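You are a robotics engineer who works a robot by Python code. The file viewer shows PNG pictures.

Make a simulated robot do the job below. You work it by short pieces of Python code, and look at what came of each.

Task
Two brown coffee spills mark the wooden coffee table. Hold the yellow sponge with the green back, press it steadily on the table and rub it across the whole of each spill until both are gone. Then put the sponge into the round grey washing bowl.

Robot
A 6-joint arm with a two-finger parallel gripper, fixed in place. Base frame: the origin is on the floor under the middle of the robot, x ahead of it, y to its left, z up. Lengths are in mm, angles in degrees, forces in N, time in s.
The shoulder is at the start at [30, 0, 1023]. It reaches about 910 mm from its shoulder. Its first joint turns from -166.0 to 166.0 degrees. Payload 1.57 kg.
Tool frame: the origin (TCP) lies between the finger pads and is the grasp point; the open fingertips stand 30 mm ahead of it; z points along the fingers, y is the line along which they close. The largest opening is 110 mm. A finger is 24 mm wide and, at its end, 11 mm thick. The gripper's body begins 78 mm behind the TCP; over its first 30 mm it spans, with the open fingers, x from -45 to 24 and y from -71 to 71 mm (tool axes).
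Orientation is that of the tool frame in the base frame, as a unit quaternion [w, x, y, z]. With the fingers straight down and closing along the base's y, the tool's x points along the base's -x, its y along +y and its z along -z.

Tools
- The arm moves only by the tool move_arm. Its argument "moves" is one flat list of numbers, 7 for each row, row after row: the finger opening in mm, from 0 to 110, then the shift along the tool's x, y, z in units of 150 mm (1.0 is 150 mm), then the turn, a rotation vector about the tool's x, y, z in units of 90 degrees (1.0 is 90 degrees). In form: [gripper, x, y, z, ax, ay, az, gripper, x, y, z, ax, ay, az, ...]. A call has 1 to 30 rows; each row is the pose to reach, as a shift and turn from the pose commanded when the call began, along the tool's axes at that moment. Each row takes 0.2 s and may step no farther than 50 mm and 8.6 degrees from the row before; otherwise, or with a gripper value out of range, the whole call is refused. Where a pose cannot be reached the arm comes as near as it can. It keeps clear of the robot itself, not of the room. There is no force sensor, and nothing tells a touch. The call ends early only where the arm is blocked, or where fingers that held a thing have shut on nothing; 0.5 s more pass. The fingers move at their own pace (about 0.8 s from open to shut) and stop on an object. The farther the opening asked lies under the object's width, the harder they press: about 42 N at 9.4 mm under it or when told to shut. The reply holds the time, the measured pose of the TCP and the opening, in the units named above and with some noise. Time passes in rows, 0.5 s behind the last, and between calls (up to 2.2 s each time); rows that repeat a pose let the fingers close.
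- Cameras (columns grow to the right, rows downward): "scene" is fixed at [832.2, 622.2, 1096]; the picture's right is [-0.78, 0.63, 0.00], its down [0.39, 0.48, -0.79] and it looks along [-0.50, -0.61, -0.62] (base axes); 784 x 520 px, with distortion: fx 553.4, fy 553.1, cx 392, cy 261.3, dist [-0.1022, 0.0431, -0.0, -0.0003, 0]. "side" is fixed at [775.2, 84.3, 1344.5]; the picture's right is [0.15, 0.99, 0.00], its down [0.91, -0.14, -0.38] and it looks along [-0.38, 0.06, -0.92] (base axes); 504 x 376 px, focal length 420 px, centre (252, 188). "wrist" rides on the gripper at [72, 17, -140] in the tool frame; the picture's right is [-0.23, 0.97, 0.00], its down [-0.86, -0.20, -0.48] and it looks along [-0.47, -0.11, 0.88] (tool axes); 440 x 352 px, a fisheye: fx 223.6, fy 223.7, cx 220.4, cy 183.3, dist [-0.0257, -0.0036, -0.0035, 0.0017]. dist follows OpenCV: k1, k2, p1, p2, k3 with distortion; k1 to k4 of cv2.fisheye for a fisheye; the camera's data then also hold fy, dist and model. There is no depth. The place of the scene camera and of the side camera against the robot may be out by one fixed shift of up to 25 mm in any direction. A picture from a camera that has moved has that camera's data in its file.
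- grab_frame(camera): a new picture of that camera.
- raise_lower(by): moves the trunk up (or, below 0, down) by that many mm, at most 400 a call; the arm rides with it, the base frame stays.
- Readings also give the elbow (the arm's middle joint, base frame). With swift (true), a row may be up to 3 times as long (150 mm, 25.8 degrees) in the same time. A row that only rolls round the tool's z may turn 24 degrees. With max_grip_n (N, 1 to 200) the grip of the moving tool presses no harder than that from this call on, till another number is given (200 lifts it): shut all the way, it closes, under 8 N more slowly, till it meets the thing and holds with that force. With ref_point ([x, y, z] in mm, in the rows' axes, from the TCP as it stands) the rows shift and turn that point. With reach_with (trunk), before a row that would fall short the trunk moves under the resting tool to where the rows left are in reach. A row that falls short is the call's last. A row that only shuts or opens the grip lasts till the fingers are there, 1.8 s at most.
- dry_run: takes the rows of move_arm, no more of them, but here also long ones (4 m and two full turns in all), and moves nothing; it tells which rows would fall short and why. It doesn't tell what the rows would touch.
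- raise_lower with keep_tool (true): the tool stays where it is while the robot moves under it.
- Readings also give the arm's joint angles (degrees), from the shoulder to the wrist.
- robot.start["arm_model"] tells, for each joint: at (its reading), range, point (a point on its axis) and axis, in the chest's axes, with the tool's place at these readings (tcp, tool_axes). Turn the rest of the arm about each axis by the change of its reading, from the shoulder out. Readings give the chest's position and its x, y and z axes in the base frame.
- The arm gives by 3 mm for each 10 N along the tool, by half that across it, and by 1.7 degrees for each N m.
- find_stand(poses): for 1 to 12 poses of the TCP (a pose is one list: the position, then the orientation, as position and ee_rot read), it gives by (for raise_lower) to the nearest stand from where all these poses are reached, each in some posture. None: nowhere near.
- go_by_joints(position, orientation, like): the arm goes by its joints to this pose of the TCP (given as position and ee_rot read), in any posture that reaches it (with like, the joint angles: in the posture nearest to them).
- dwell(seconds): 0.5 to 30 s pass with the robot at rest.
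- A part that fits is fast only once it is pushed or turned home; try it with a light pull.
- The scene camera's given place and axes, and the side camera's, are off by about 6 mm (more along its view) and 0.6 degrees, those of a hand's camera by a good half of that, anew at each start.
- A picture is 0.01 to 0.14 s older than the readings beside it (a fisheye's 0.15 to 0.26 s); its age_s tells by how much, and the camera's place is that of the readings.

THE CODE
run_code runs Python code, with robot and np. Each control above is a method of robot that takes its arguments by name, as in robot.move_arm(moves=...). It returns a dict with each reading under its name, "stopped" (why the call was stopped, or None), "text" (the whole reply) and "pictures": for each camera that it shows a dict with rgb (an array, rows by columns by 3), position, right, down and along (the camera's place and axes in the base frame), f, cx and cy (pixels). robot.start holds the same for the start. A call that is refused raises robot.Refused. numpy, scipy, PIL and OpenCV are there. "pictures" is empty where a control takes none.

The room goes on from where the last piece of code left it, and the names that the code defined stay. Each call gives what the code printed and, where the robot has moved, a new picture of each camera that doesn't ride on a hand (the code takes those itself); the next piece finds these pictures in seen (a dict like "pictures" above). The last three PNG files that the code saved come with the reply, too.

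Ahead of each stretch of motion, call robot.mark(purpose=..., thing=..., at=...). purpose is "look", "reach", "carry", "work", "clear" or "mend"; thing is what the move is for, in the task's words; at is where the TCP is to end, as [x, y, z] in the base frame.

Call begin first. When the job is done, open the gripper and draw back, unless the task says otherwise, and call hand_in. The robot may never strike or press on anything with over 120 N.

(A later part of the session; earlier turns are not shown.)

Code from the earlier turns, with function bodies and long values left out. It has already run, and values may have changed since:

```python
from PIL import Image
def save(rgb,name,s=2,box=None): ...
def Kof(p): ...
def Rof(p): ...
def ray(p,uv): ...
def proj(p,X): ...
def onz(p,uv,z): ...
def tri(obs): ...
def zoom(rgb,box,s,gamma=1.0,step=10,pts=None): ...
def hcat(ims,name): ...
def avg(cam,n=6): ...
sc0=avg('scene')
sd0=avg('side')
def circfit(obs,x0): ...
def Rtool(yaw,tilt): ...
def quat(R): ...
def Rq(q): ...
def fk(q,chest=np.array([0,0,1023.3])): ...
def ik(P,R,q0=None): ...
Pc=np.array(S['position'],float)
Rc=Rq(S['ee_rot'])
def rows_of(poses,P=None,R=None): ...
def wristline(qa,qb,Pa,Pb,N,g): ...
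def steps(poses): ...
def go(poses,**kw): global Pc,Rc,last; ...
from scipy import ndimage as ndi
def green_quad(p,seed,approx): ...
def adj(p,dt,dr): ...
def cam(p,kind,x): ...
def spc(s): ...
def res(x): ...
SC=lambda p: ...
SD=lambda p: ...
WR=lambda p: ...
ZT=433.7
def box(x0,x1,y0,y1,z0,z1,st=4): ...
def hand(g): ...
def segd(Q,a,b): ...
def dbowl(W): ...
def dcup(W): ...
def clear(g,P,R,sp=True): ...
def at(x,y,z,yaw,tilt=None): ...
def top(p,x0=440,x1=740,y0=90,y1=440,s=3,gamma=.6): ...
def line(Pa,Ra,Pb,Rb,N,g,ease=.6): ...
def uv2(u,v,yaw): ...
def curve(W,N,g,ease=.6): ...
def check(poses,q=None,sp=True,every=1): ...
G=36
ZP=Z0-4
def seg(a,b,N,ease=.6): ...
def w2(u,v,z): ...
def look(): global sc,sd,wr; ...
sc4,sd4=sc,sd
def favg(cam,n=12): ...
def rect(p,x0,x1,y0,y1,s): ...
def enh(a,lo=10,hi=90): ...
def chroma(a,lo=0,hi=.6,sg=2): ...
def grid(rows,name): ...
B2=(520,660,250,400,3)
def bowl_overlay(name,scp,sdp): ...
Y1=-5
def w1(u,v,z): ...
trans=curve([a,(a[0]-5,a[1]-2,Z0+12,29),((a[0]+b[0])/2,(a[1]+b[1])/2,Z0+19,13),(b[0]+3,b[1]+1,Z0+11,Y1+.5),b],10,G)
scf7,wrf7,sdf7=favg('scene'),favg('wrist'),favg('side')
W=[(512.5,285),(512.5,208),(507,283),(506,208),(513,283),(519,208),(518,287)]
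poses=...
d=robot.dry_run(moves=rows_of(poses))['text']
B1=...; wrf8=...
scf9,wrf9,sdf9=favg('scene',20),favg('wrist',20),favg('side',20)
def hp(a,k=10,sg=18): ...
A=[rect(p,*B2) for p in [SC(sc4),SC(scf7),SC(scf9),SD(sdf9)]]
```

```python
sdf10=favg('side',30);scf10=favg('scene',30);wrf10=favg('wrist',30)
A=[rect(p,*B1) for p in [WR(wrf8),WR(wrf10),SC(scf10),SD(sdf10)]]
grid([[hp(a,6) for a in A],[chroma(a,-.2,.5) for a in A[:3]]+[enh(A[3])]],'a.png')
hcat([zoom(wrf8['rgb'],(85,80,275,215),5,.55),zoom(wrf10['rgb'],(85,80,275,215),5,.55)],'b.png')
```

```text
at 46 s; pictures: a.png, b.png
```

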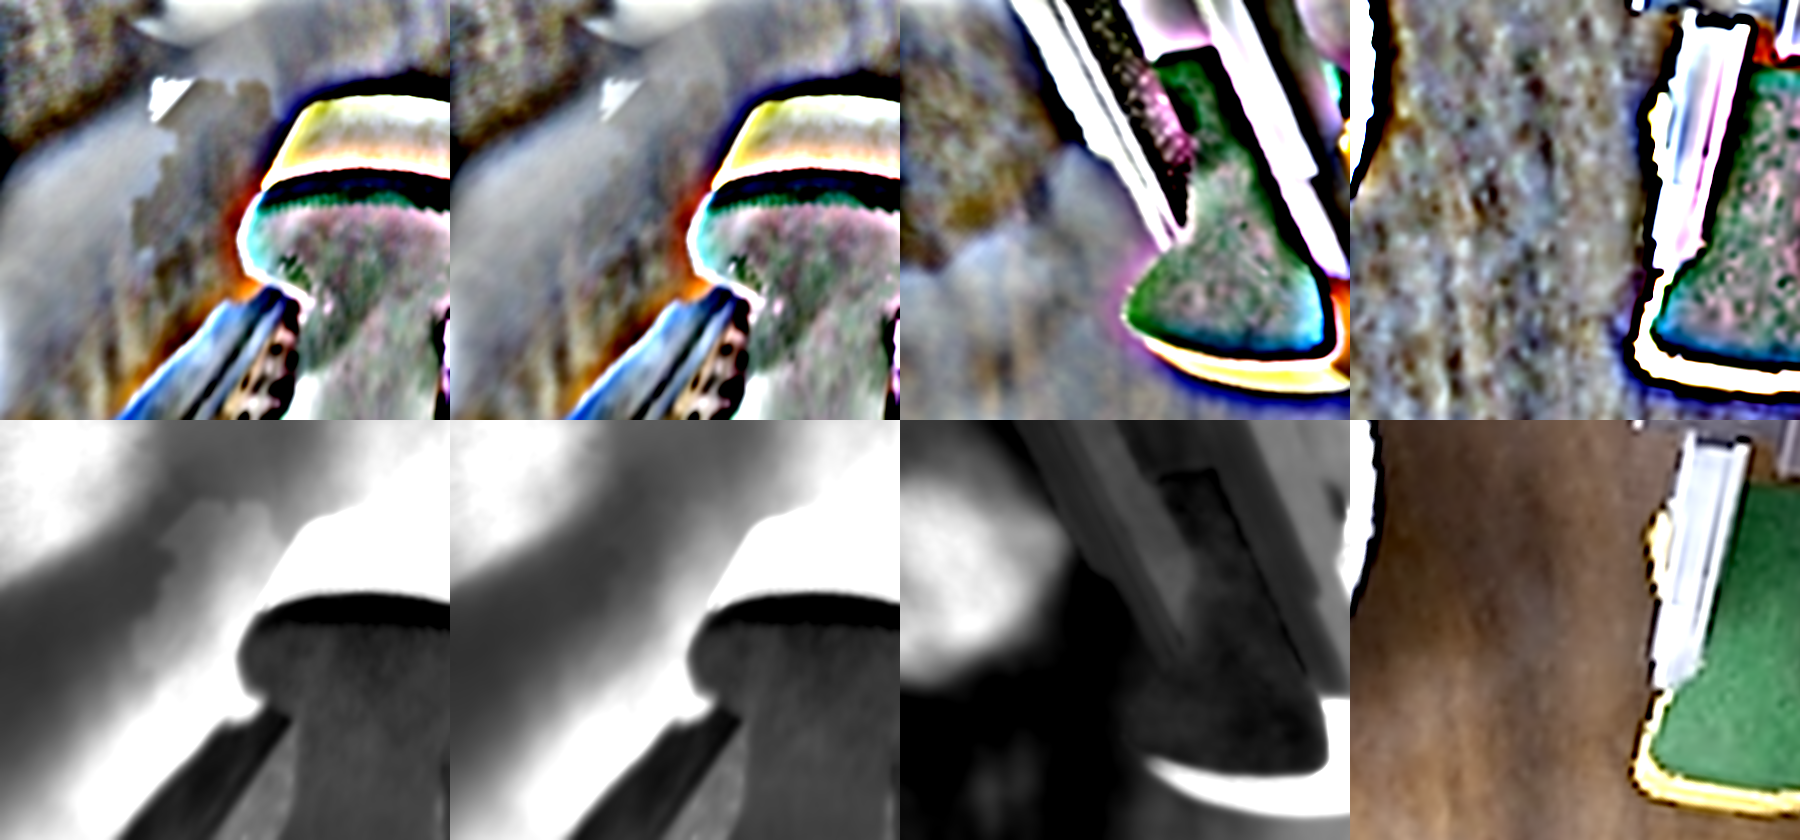

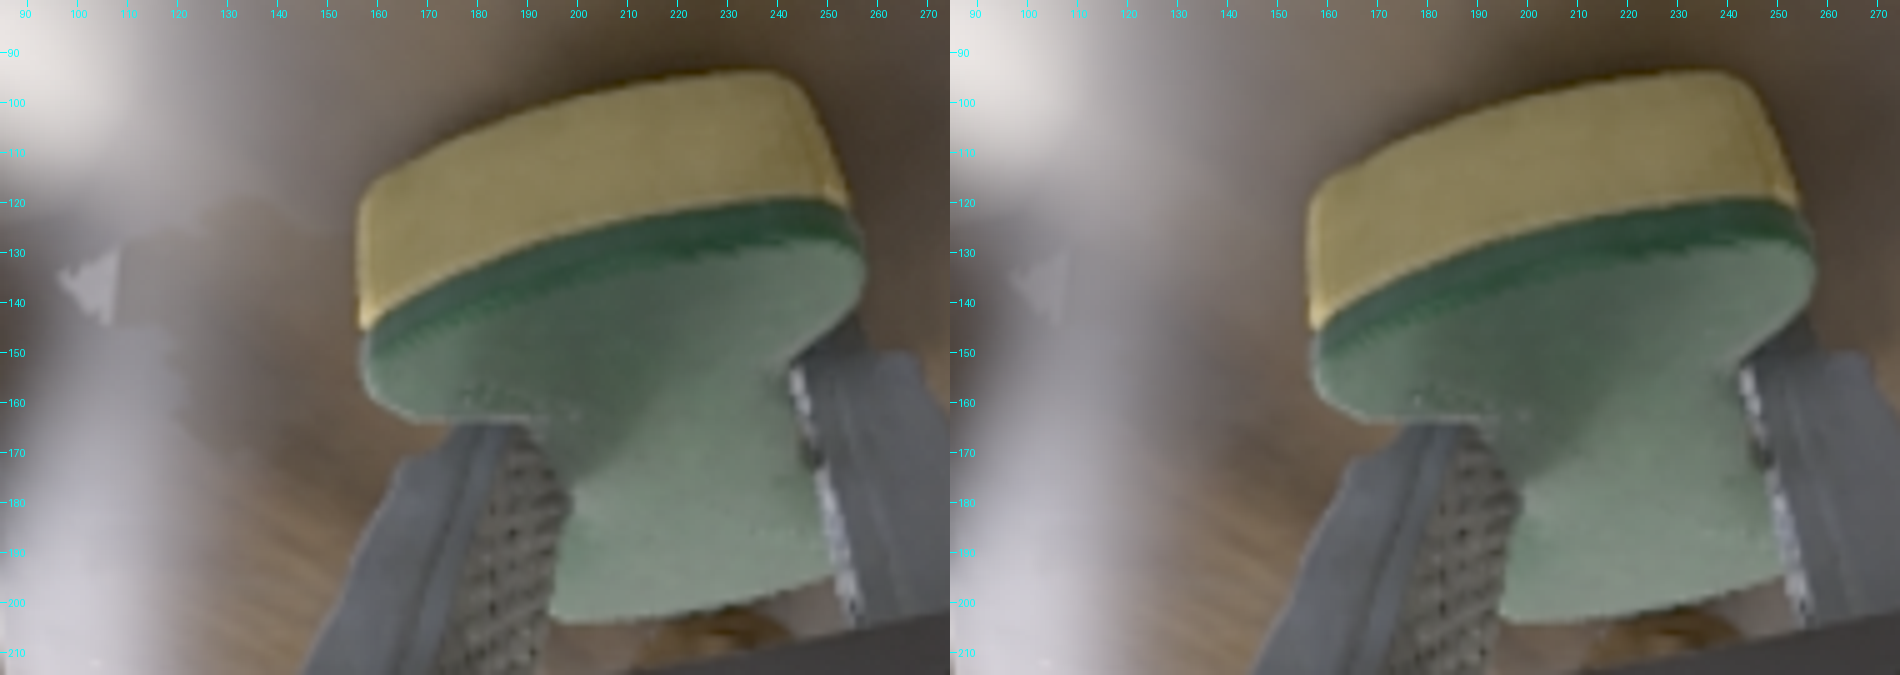

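```python
a=w1(518,287,ZP)
carry2=curve([a,(539,232,495,Y1),(530,180,542,Y1),(516,100,553,Y1),(506,42,546,Y1),(503.5,28.2,530,Y1)],13,G)
q=check(carry2)
Pb,Rb=at(503.5,28.2,458.5,Y1)
d=robot.dry_run(moves=rows_of(carry2+[(G,Pb,Rb)]))['text'];print(d,clear(76,Pb,Rb))
ok=min(min(min(v) for v in clear(40,p,r).values()) for g,p,r in carry2);print(ok)
if d.startswith('every') and ok>=20:
    robot.mark(purpose='carry',thing='sponge into the round grey washing bowl',at=[float(x) for x in Pb])
    r11=go(carry2)
    scf11,wrf11,sdf11=favg('scene',5),favg('wrist',2),favg('side',5)
    bowl_overlay('a.png',scf11,sdf11)
    B=(450,680,110,420,2.5)
    grid([[enh(rect(SD(sd0),*B)),enh(rect(SD(sdf11),*B))],[enh(rect(SC(sc0),*B),10,120),enh(rect(SC(scf11),*B),10,120)]],'b.png')
    save(wrf11['rgb'],'c.png',2.5)
```

```text
[540.7 239.9 465.6] [-34.7  90.2   0.   77.9  62.5 -30.   -9.8] 0.0 {'fing': (90, 104), 'body': (73, 159), 'cam': (170, 267), 'sp': (95, 72)}
[539.9 236.4 481.9] [-34.4  87.3   0.   81.6  61.  -30.5  -8.2] 0.0 {'fing': (86, 105), 'body': (80, 168), 'cam': (174, 273), 'sp': (89, 72)}
[538.6 230.1 499.3] [-33.8  84.1   0.   85.8  58.8 -31.1  -6.1] 0.0 {'fing': (80, 105), 'body': (88, 179), 'cam': (176, 279), 'sp': (83, 73)}
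[536.1 215.8 518.6] [-32.4  80.5   0.   91.2  55.  -32.2  -2.7] 0.0 {'fing': (71, 109), 'body': (97, 193), 'cam': (176, 288), 'sp': (68, 74)}
[532.4 194.1 535.9] [-30.1  77.1   0.   96.9  49.8 -33.9   1.6] 0.0 {'fing': (54, 116), 'body': (107, 206), 'cam': (173, 297), 'sp': (49, 79)}
[528.3 170.5 544.4] [-27.5  75.2   0.  101.2  44.8 -36.    5.6] 0.0 {'fing': (39, 121), 'body': (113, 214), 'cam': (167, 302), 'sp': (32, 84)}
[523.7 144.  549.5] [-24.3  74.    0.  105.1  39.8 -38.5   9.1] 0.0 {'fing': (34, 127), 'body': (117, 222), 'cam': (160, 307), 'sp': (27, 89)}
[518.9 116.4 552.4] [-20.6  73.2   0.  108.4  35.3 -41.2  11.9] 0.0 {'fing': (39, 137), 'body': (120, 227), 'cam': (154, 313), 'sp': (30, 101)}
[514.4  90.6 552.8] [-17.   73.    0.  110.9  31.4 -43.7  13.7] 0.0 {'fing': (37, 150), 'body': (120, 231), 'cam': (149, 320), 'sp': (30, 116)}
[510.2  66.2 550.8] [-13.3  73.3   0.  112.5  28.  -46.   14.9] 0.0 {'fing': (38, 163), 'body': (118, 236), 'cam': (144, 327), 'sp': (28, 133)}
[506.9  47.  547.4] [-10.2  73.9   0.  113.3  25.4 -47.7  15.4] 0.0 {'fing': (45, 175), 'body': (115, 240), 'cam': (139, 333), 'sp': (27, 147)}
[504.7  35.  540.4] [ -8.3  75.1   0.  113.1  23.8 -48.9  15.6] 0.0 {'fing': (50, 182), 'body': (108, 241), 'cam': (133, 335), 'sp': (25, 156)}
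[503.5  28.2 530. ] [ -7.1  76.8   0.  112.   23.  -49.7  15.8] 0.0 {'fing': (52, 185), 'body': (97, 238), 'cam': (124, 334), 'sp': (23, 160)}
(np.float64(28.1544381712361), np.float64(0.0))
every row is in reach {'fing': (12, 169), 'body': (26, 207), 'cam': (71, 312), 'sp': (9, 159)}
23
time_s: 51.0
position: [491.2, 28.0, 545.5]
ee_rot: [0.293, 0.042, 0.955, -0.011]
finger_gap: 37.8
joint angles: [-6.8, 76.9, 0.0, 112.1, 22.4, -50.1, 16.1]
elbow: [369.3, 40.8, 1064.6]
joints allow a turn about the tool's z of: [150.0, -180.0]
trunk travel left (down, up): [-16.0, 574.0]
chest position: [-1.4, 1.1, 1023.3]
chest axes: [[1.0, 0.0, 0.0001], [0.0, 1.0, 0.0], [-0.0001, 0.0, 1.0]]
stopped None | cmd [492.9  29.1 545.8] err [-1.7 -1.1 -0.3] rot err [ 0.2 -0.1  0. ]
at 51 s; pictures: scene, side, a.png, b.png, c.png
```

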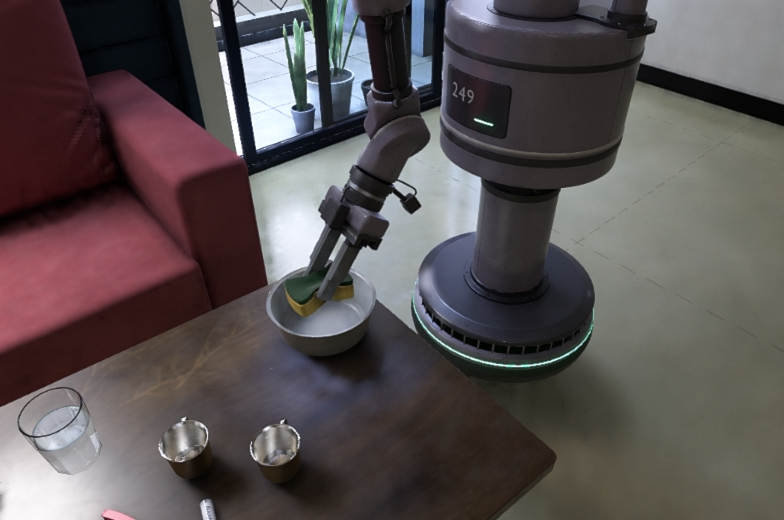

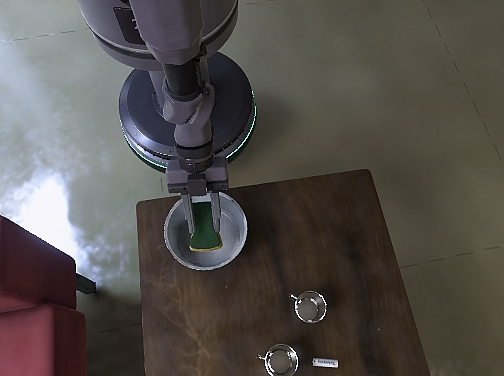

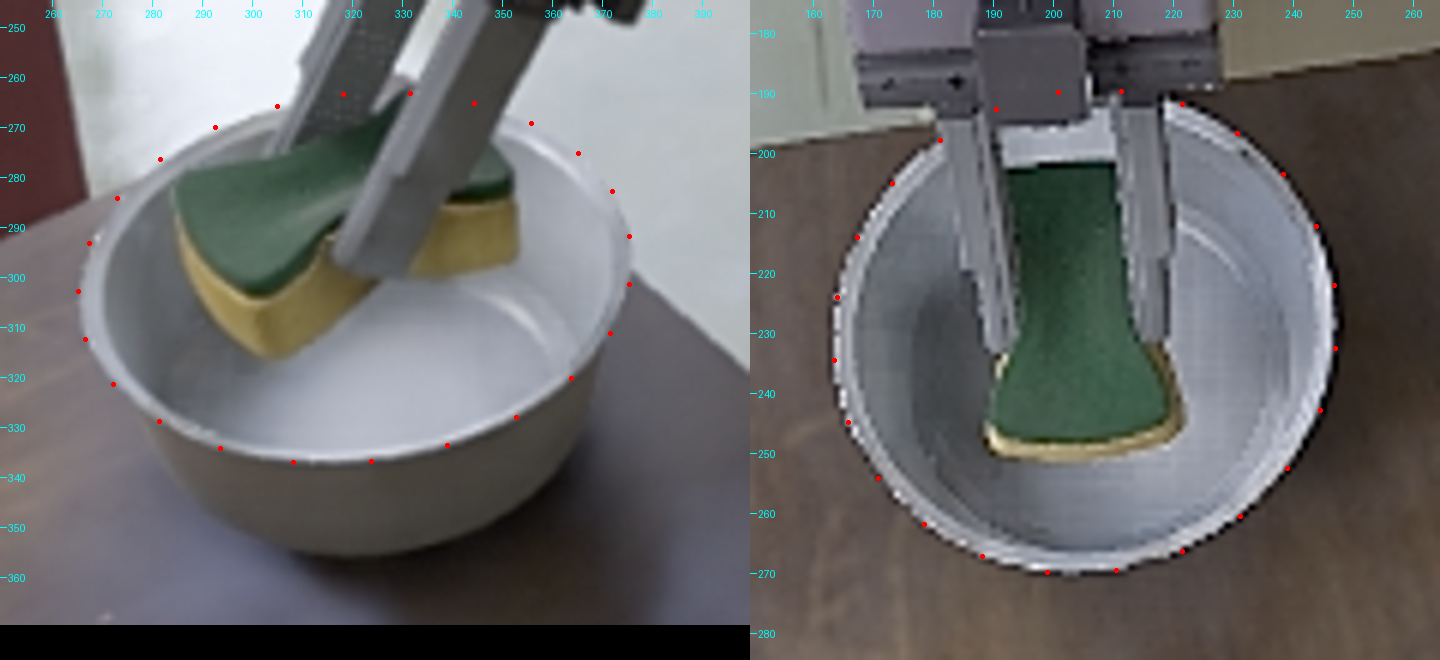

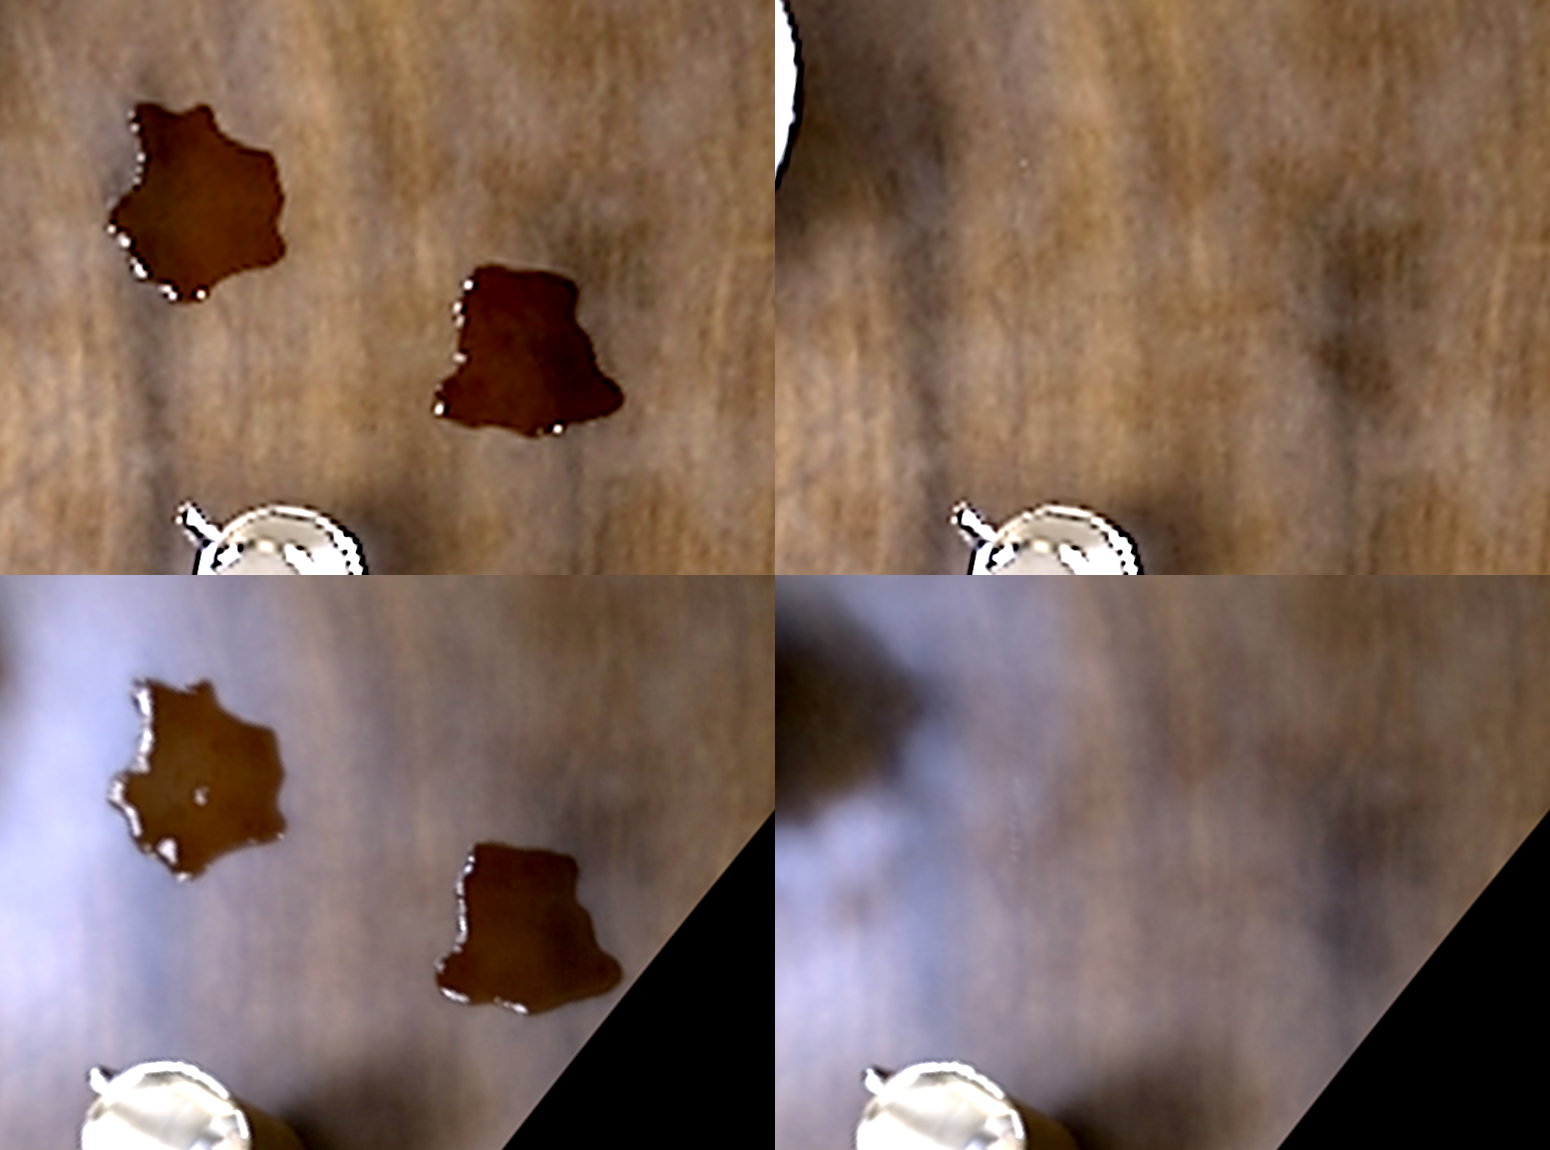

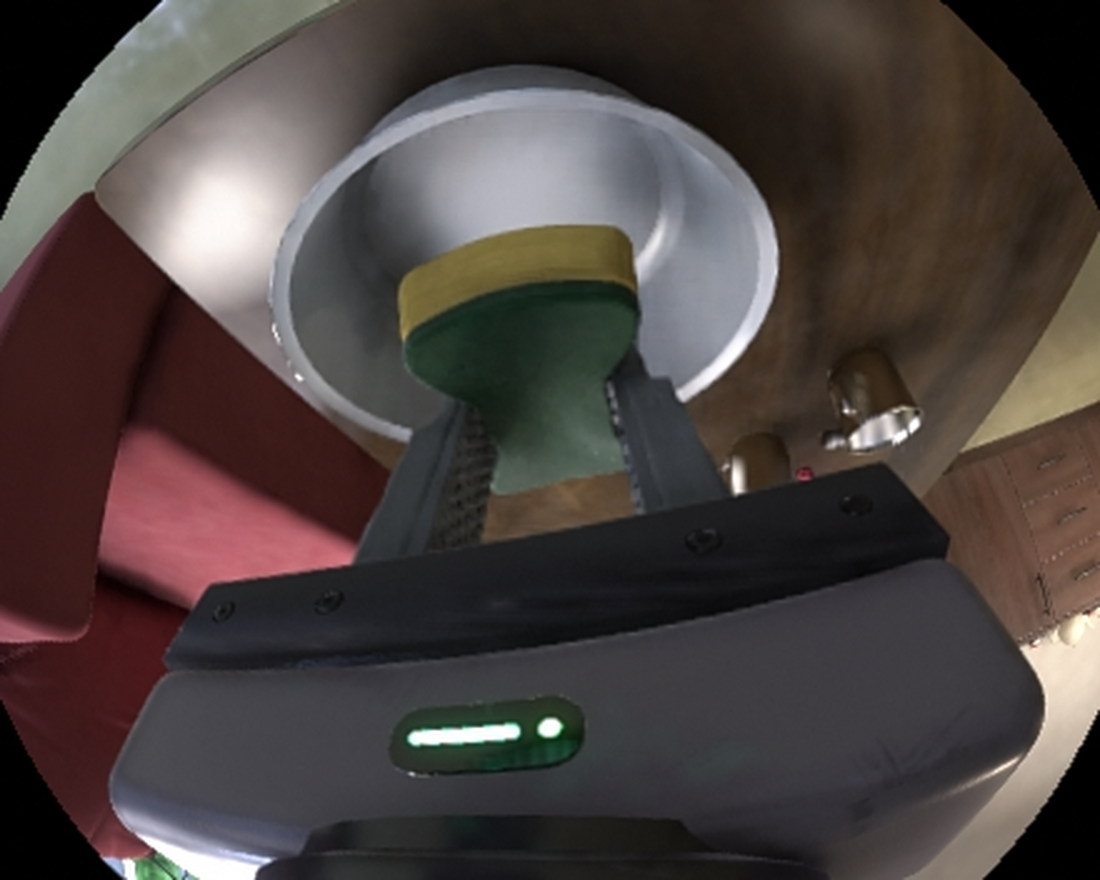

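```python
Pb,Rb=at(504.5,28.5,459,Y1)
robot.mark(purpose='carry',thing='sponge into the round grey washing bowl',at=[float(x) for x in Pb])
r12=go(line(Pc,Rc,Pb,Rb,6,G))
if r12['stopped'] is None and abs(r12['position'][2]-Pb[2])<4:
    Pu=Pb+np.array([-12,0,140])
    robot.mark(purpose='clear',thing='sponge in the round grey washing bowl',at=[float(x) for x in Pu])
    up=line(Pb,Rb,Pu,Rb,8,78)
    up=[(78 if p[2]<545 else 110,np.r_[Pb[:2]+(Pu-Pb)[:2]*((p[2]-Pb[2])/140)**2,p[2]],r) for g,p,r in up]
    r13=go([(78,Pb,Rb)]+up)
scf13,wrf13,sdf13=favg('scene',5),favg('wrist',3),favg('side',5)
bowl_overlay('a.png',scf13,sdf13)
grid([[enh(rect(SD(sdf13),*B)),enh(rect(SC(scf13),*B),10,120)]],'b.png')
save(wrf13['rgb'],'c.png',2.5)
```

```text
time_s: 52.7
position: [495.5, 30.0, 475.7]
ee_rot: [0.295, 0.04, 0.955, -0.01]
finger_gap: 38.1
joint angles: [-7.1, 88.7, 0.0, 100.4, 22.7, -50.3, 16.2]
elbow: [368.5, 41.7, 996.7]
joints allow a turn about the tool's z of: [150.0, -180.0]
trunk travel left (down, up): [-16.0, 574.0]
chest position: [-1.6, 1.1, 1023.3]
chest axes: [[1.0, 0.0, 0.0003], [0.0, 1.0, 0.0], [-0.0003, 0.0, 1.0]]
stopped None | cmd [493.9  29.4 474.8] err [1.6 0.6 0.9] rot err [ 0.2 -0.3  0.3]
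time_s: 55.3
position: [481.9, 29.8, 614.9]
ee_rot: [0.293, 0.039, 0.955, -0.014]
finger_gap: 109.9
joint angles: [-7.4, 65.1, 0.0, 122.9, 23.2, -48.8, 15.0]
elbow: [355.8, 42.9, 1135.4]
joints allow a turn about the tool's z of: [150.0, -180.0]
trunk travel left (down, up): [-16.0, 574.0]
chest position: [-1.3, 1.0, 1023.3]
chest axes: [[1.0, 0.0, 0.0], [0.0, 1.0, 0.0001], [0.0, -0.0001, 1.0]]
stopped None | cmd [481.9  29.4 614.8] err [-0.   0.4  0.1] rot err [-0.2 -0.1  0.3]
at 55 s; pictures: scene, side, a.png, b.png, c.png
```

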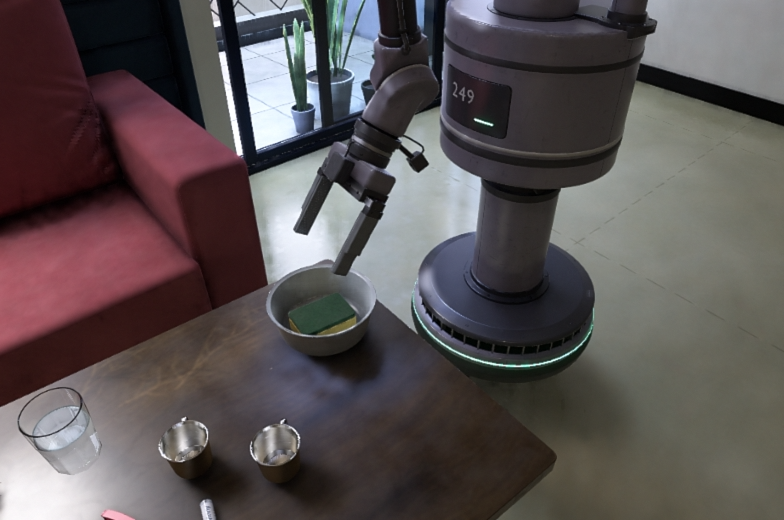

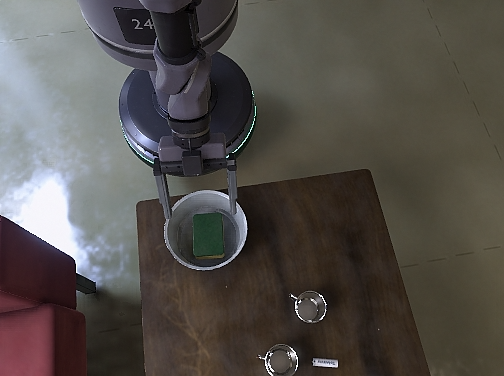

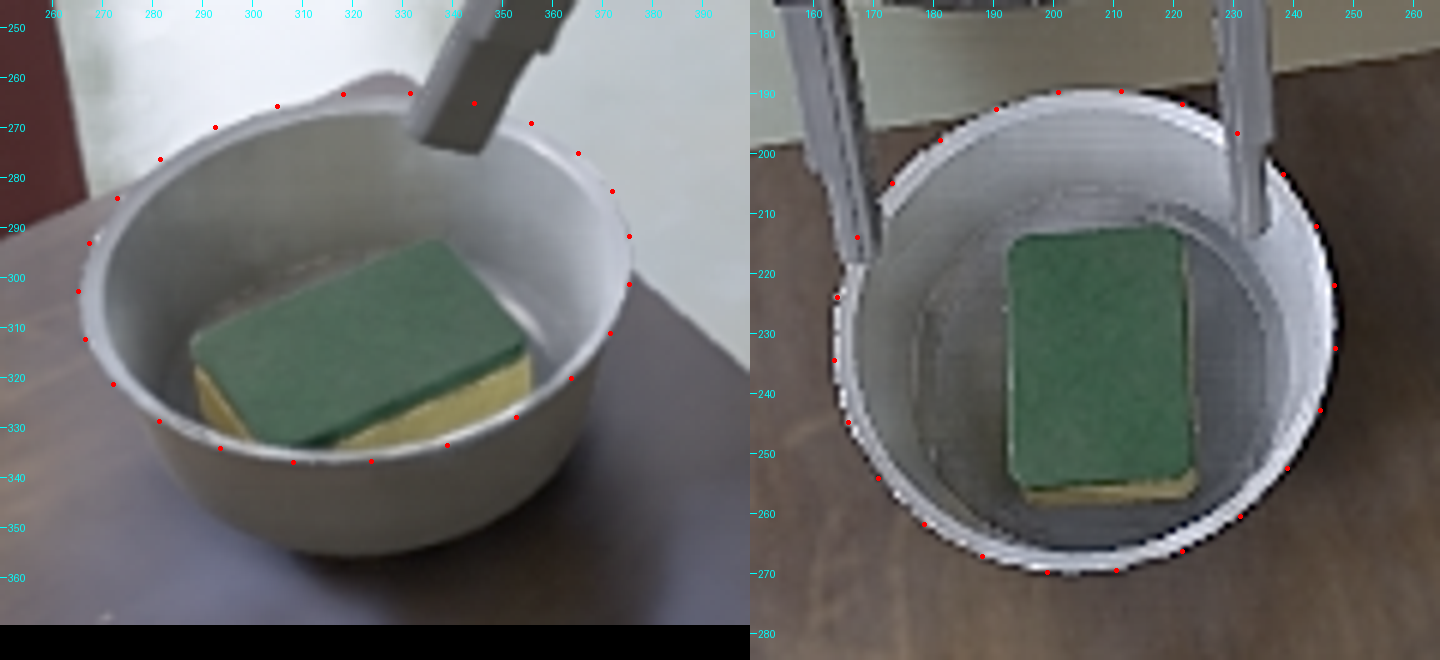

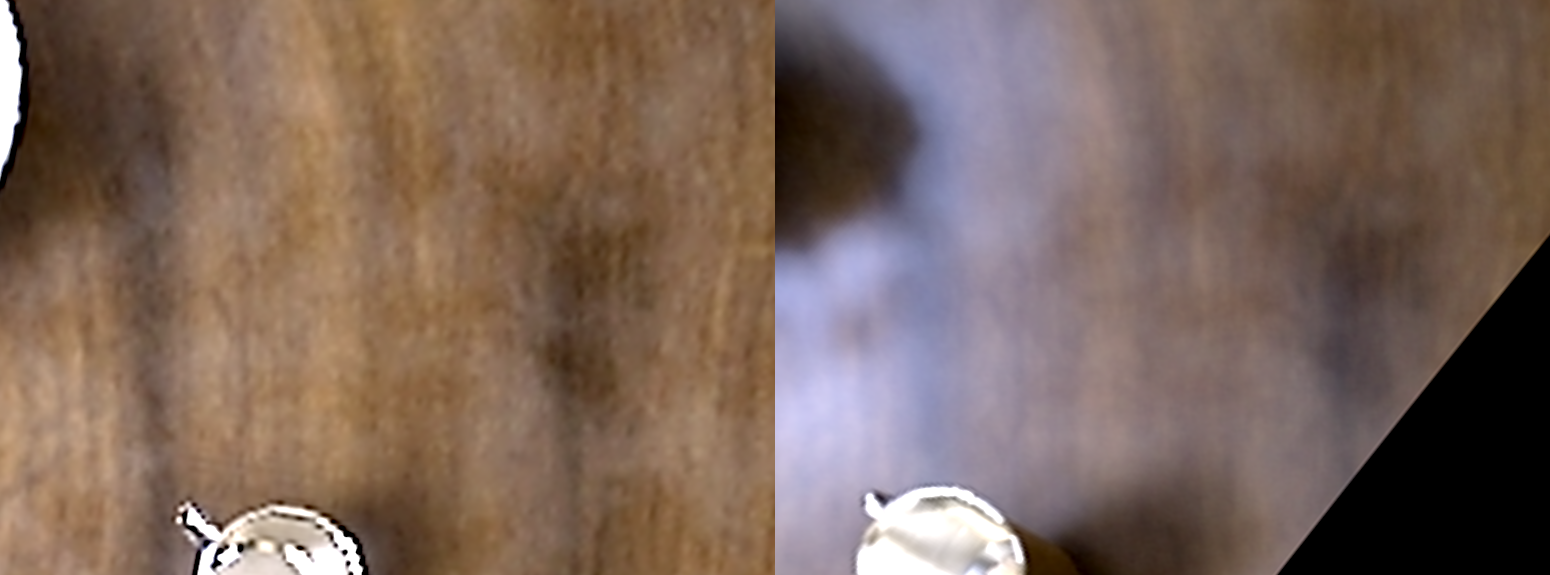

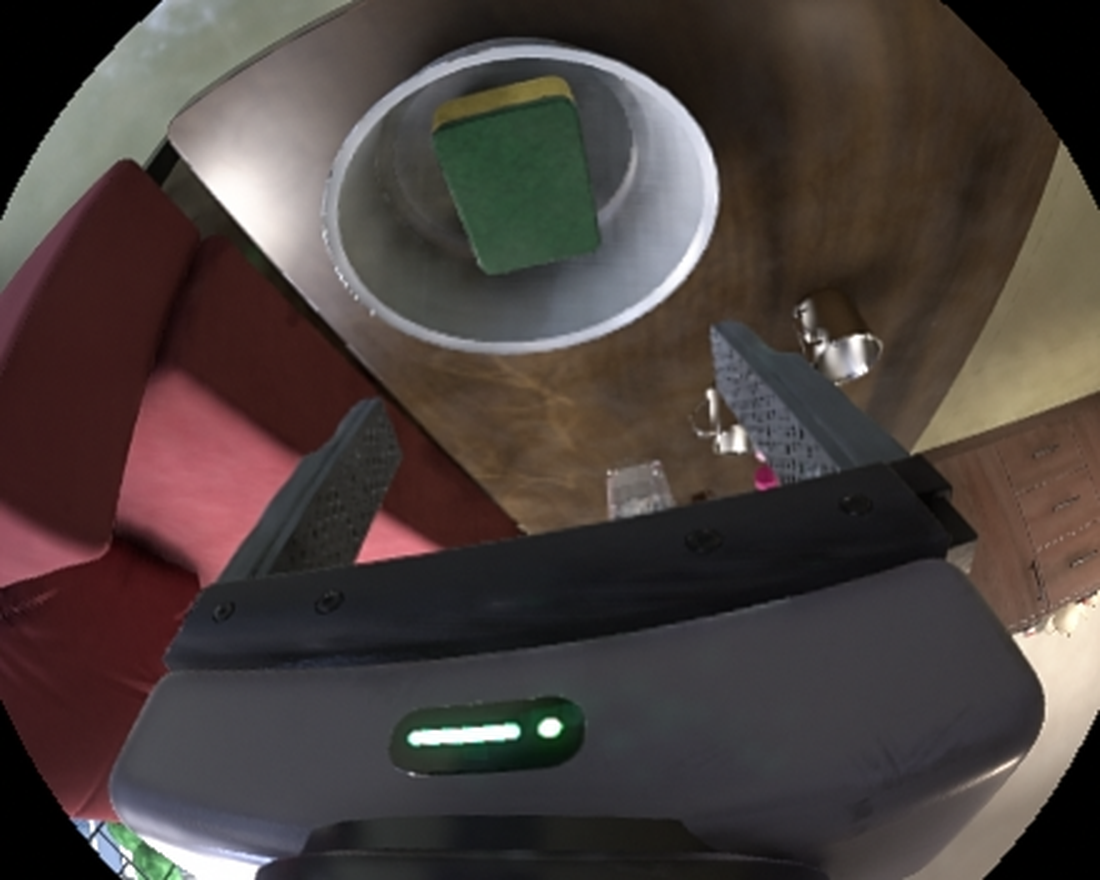

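Request:
hand_in()

```text
Handed in.
```

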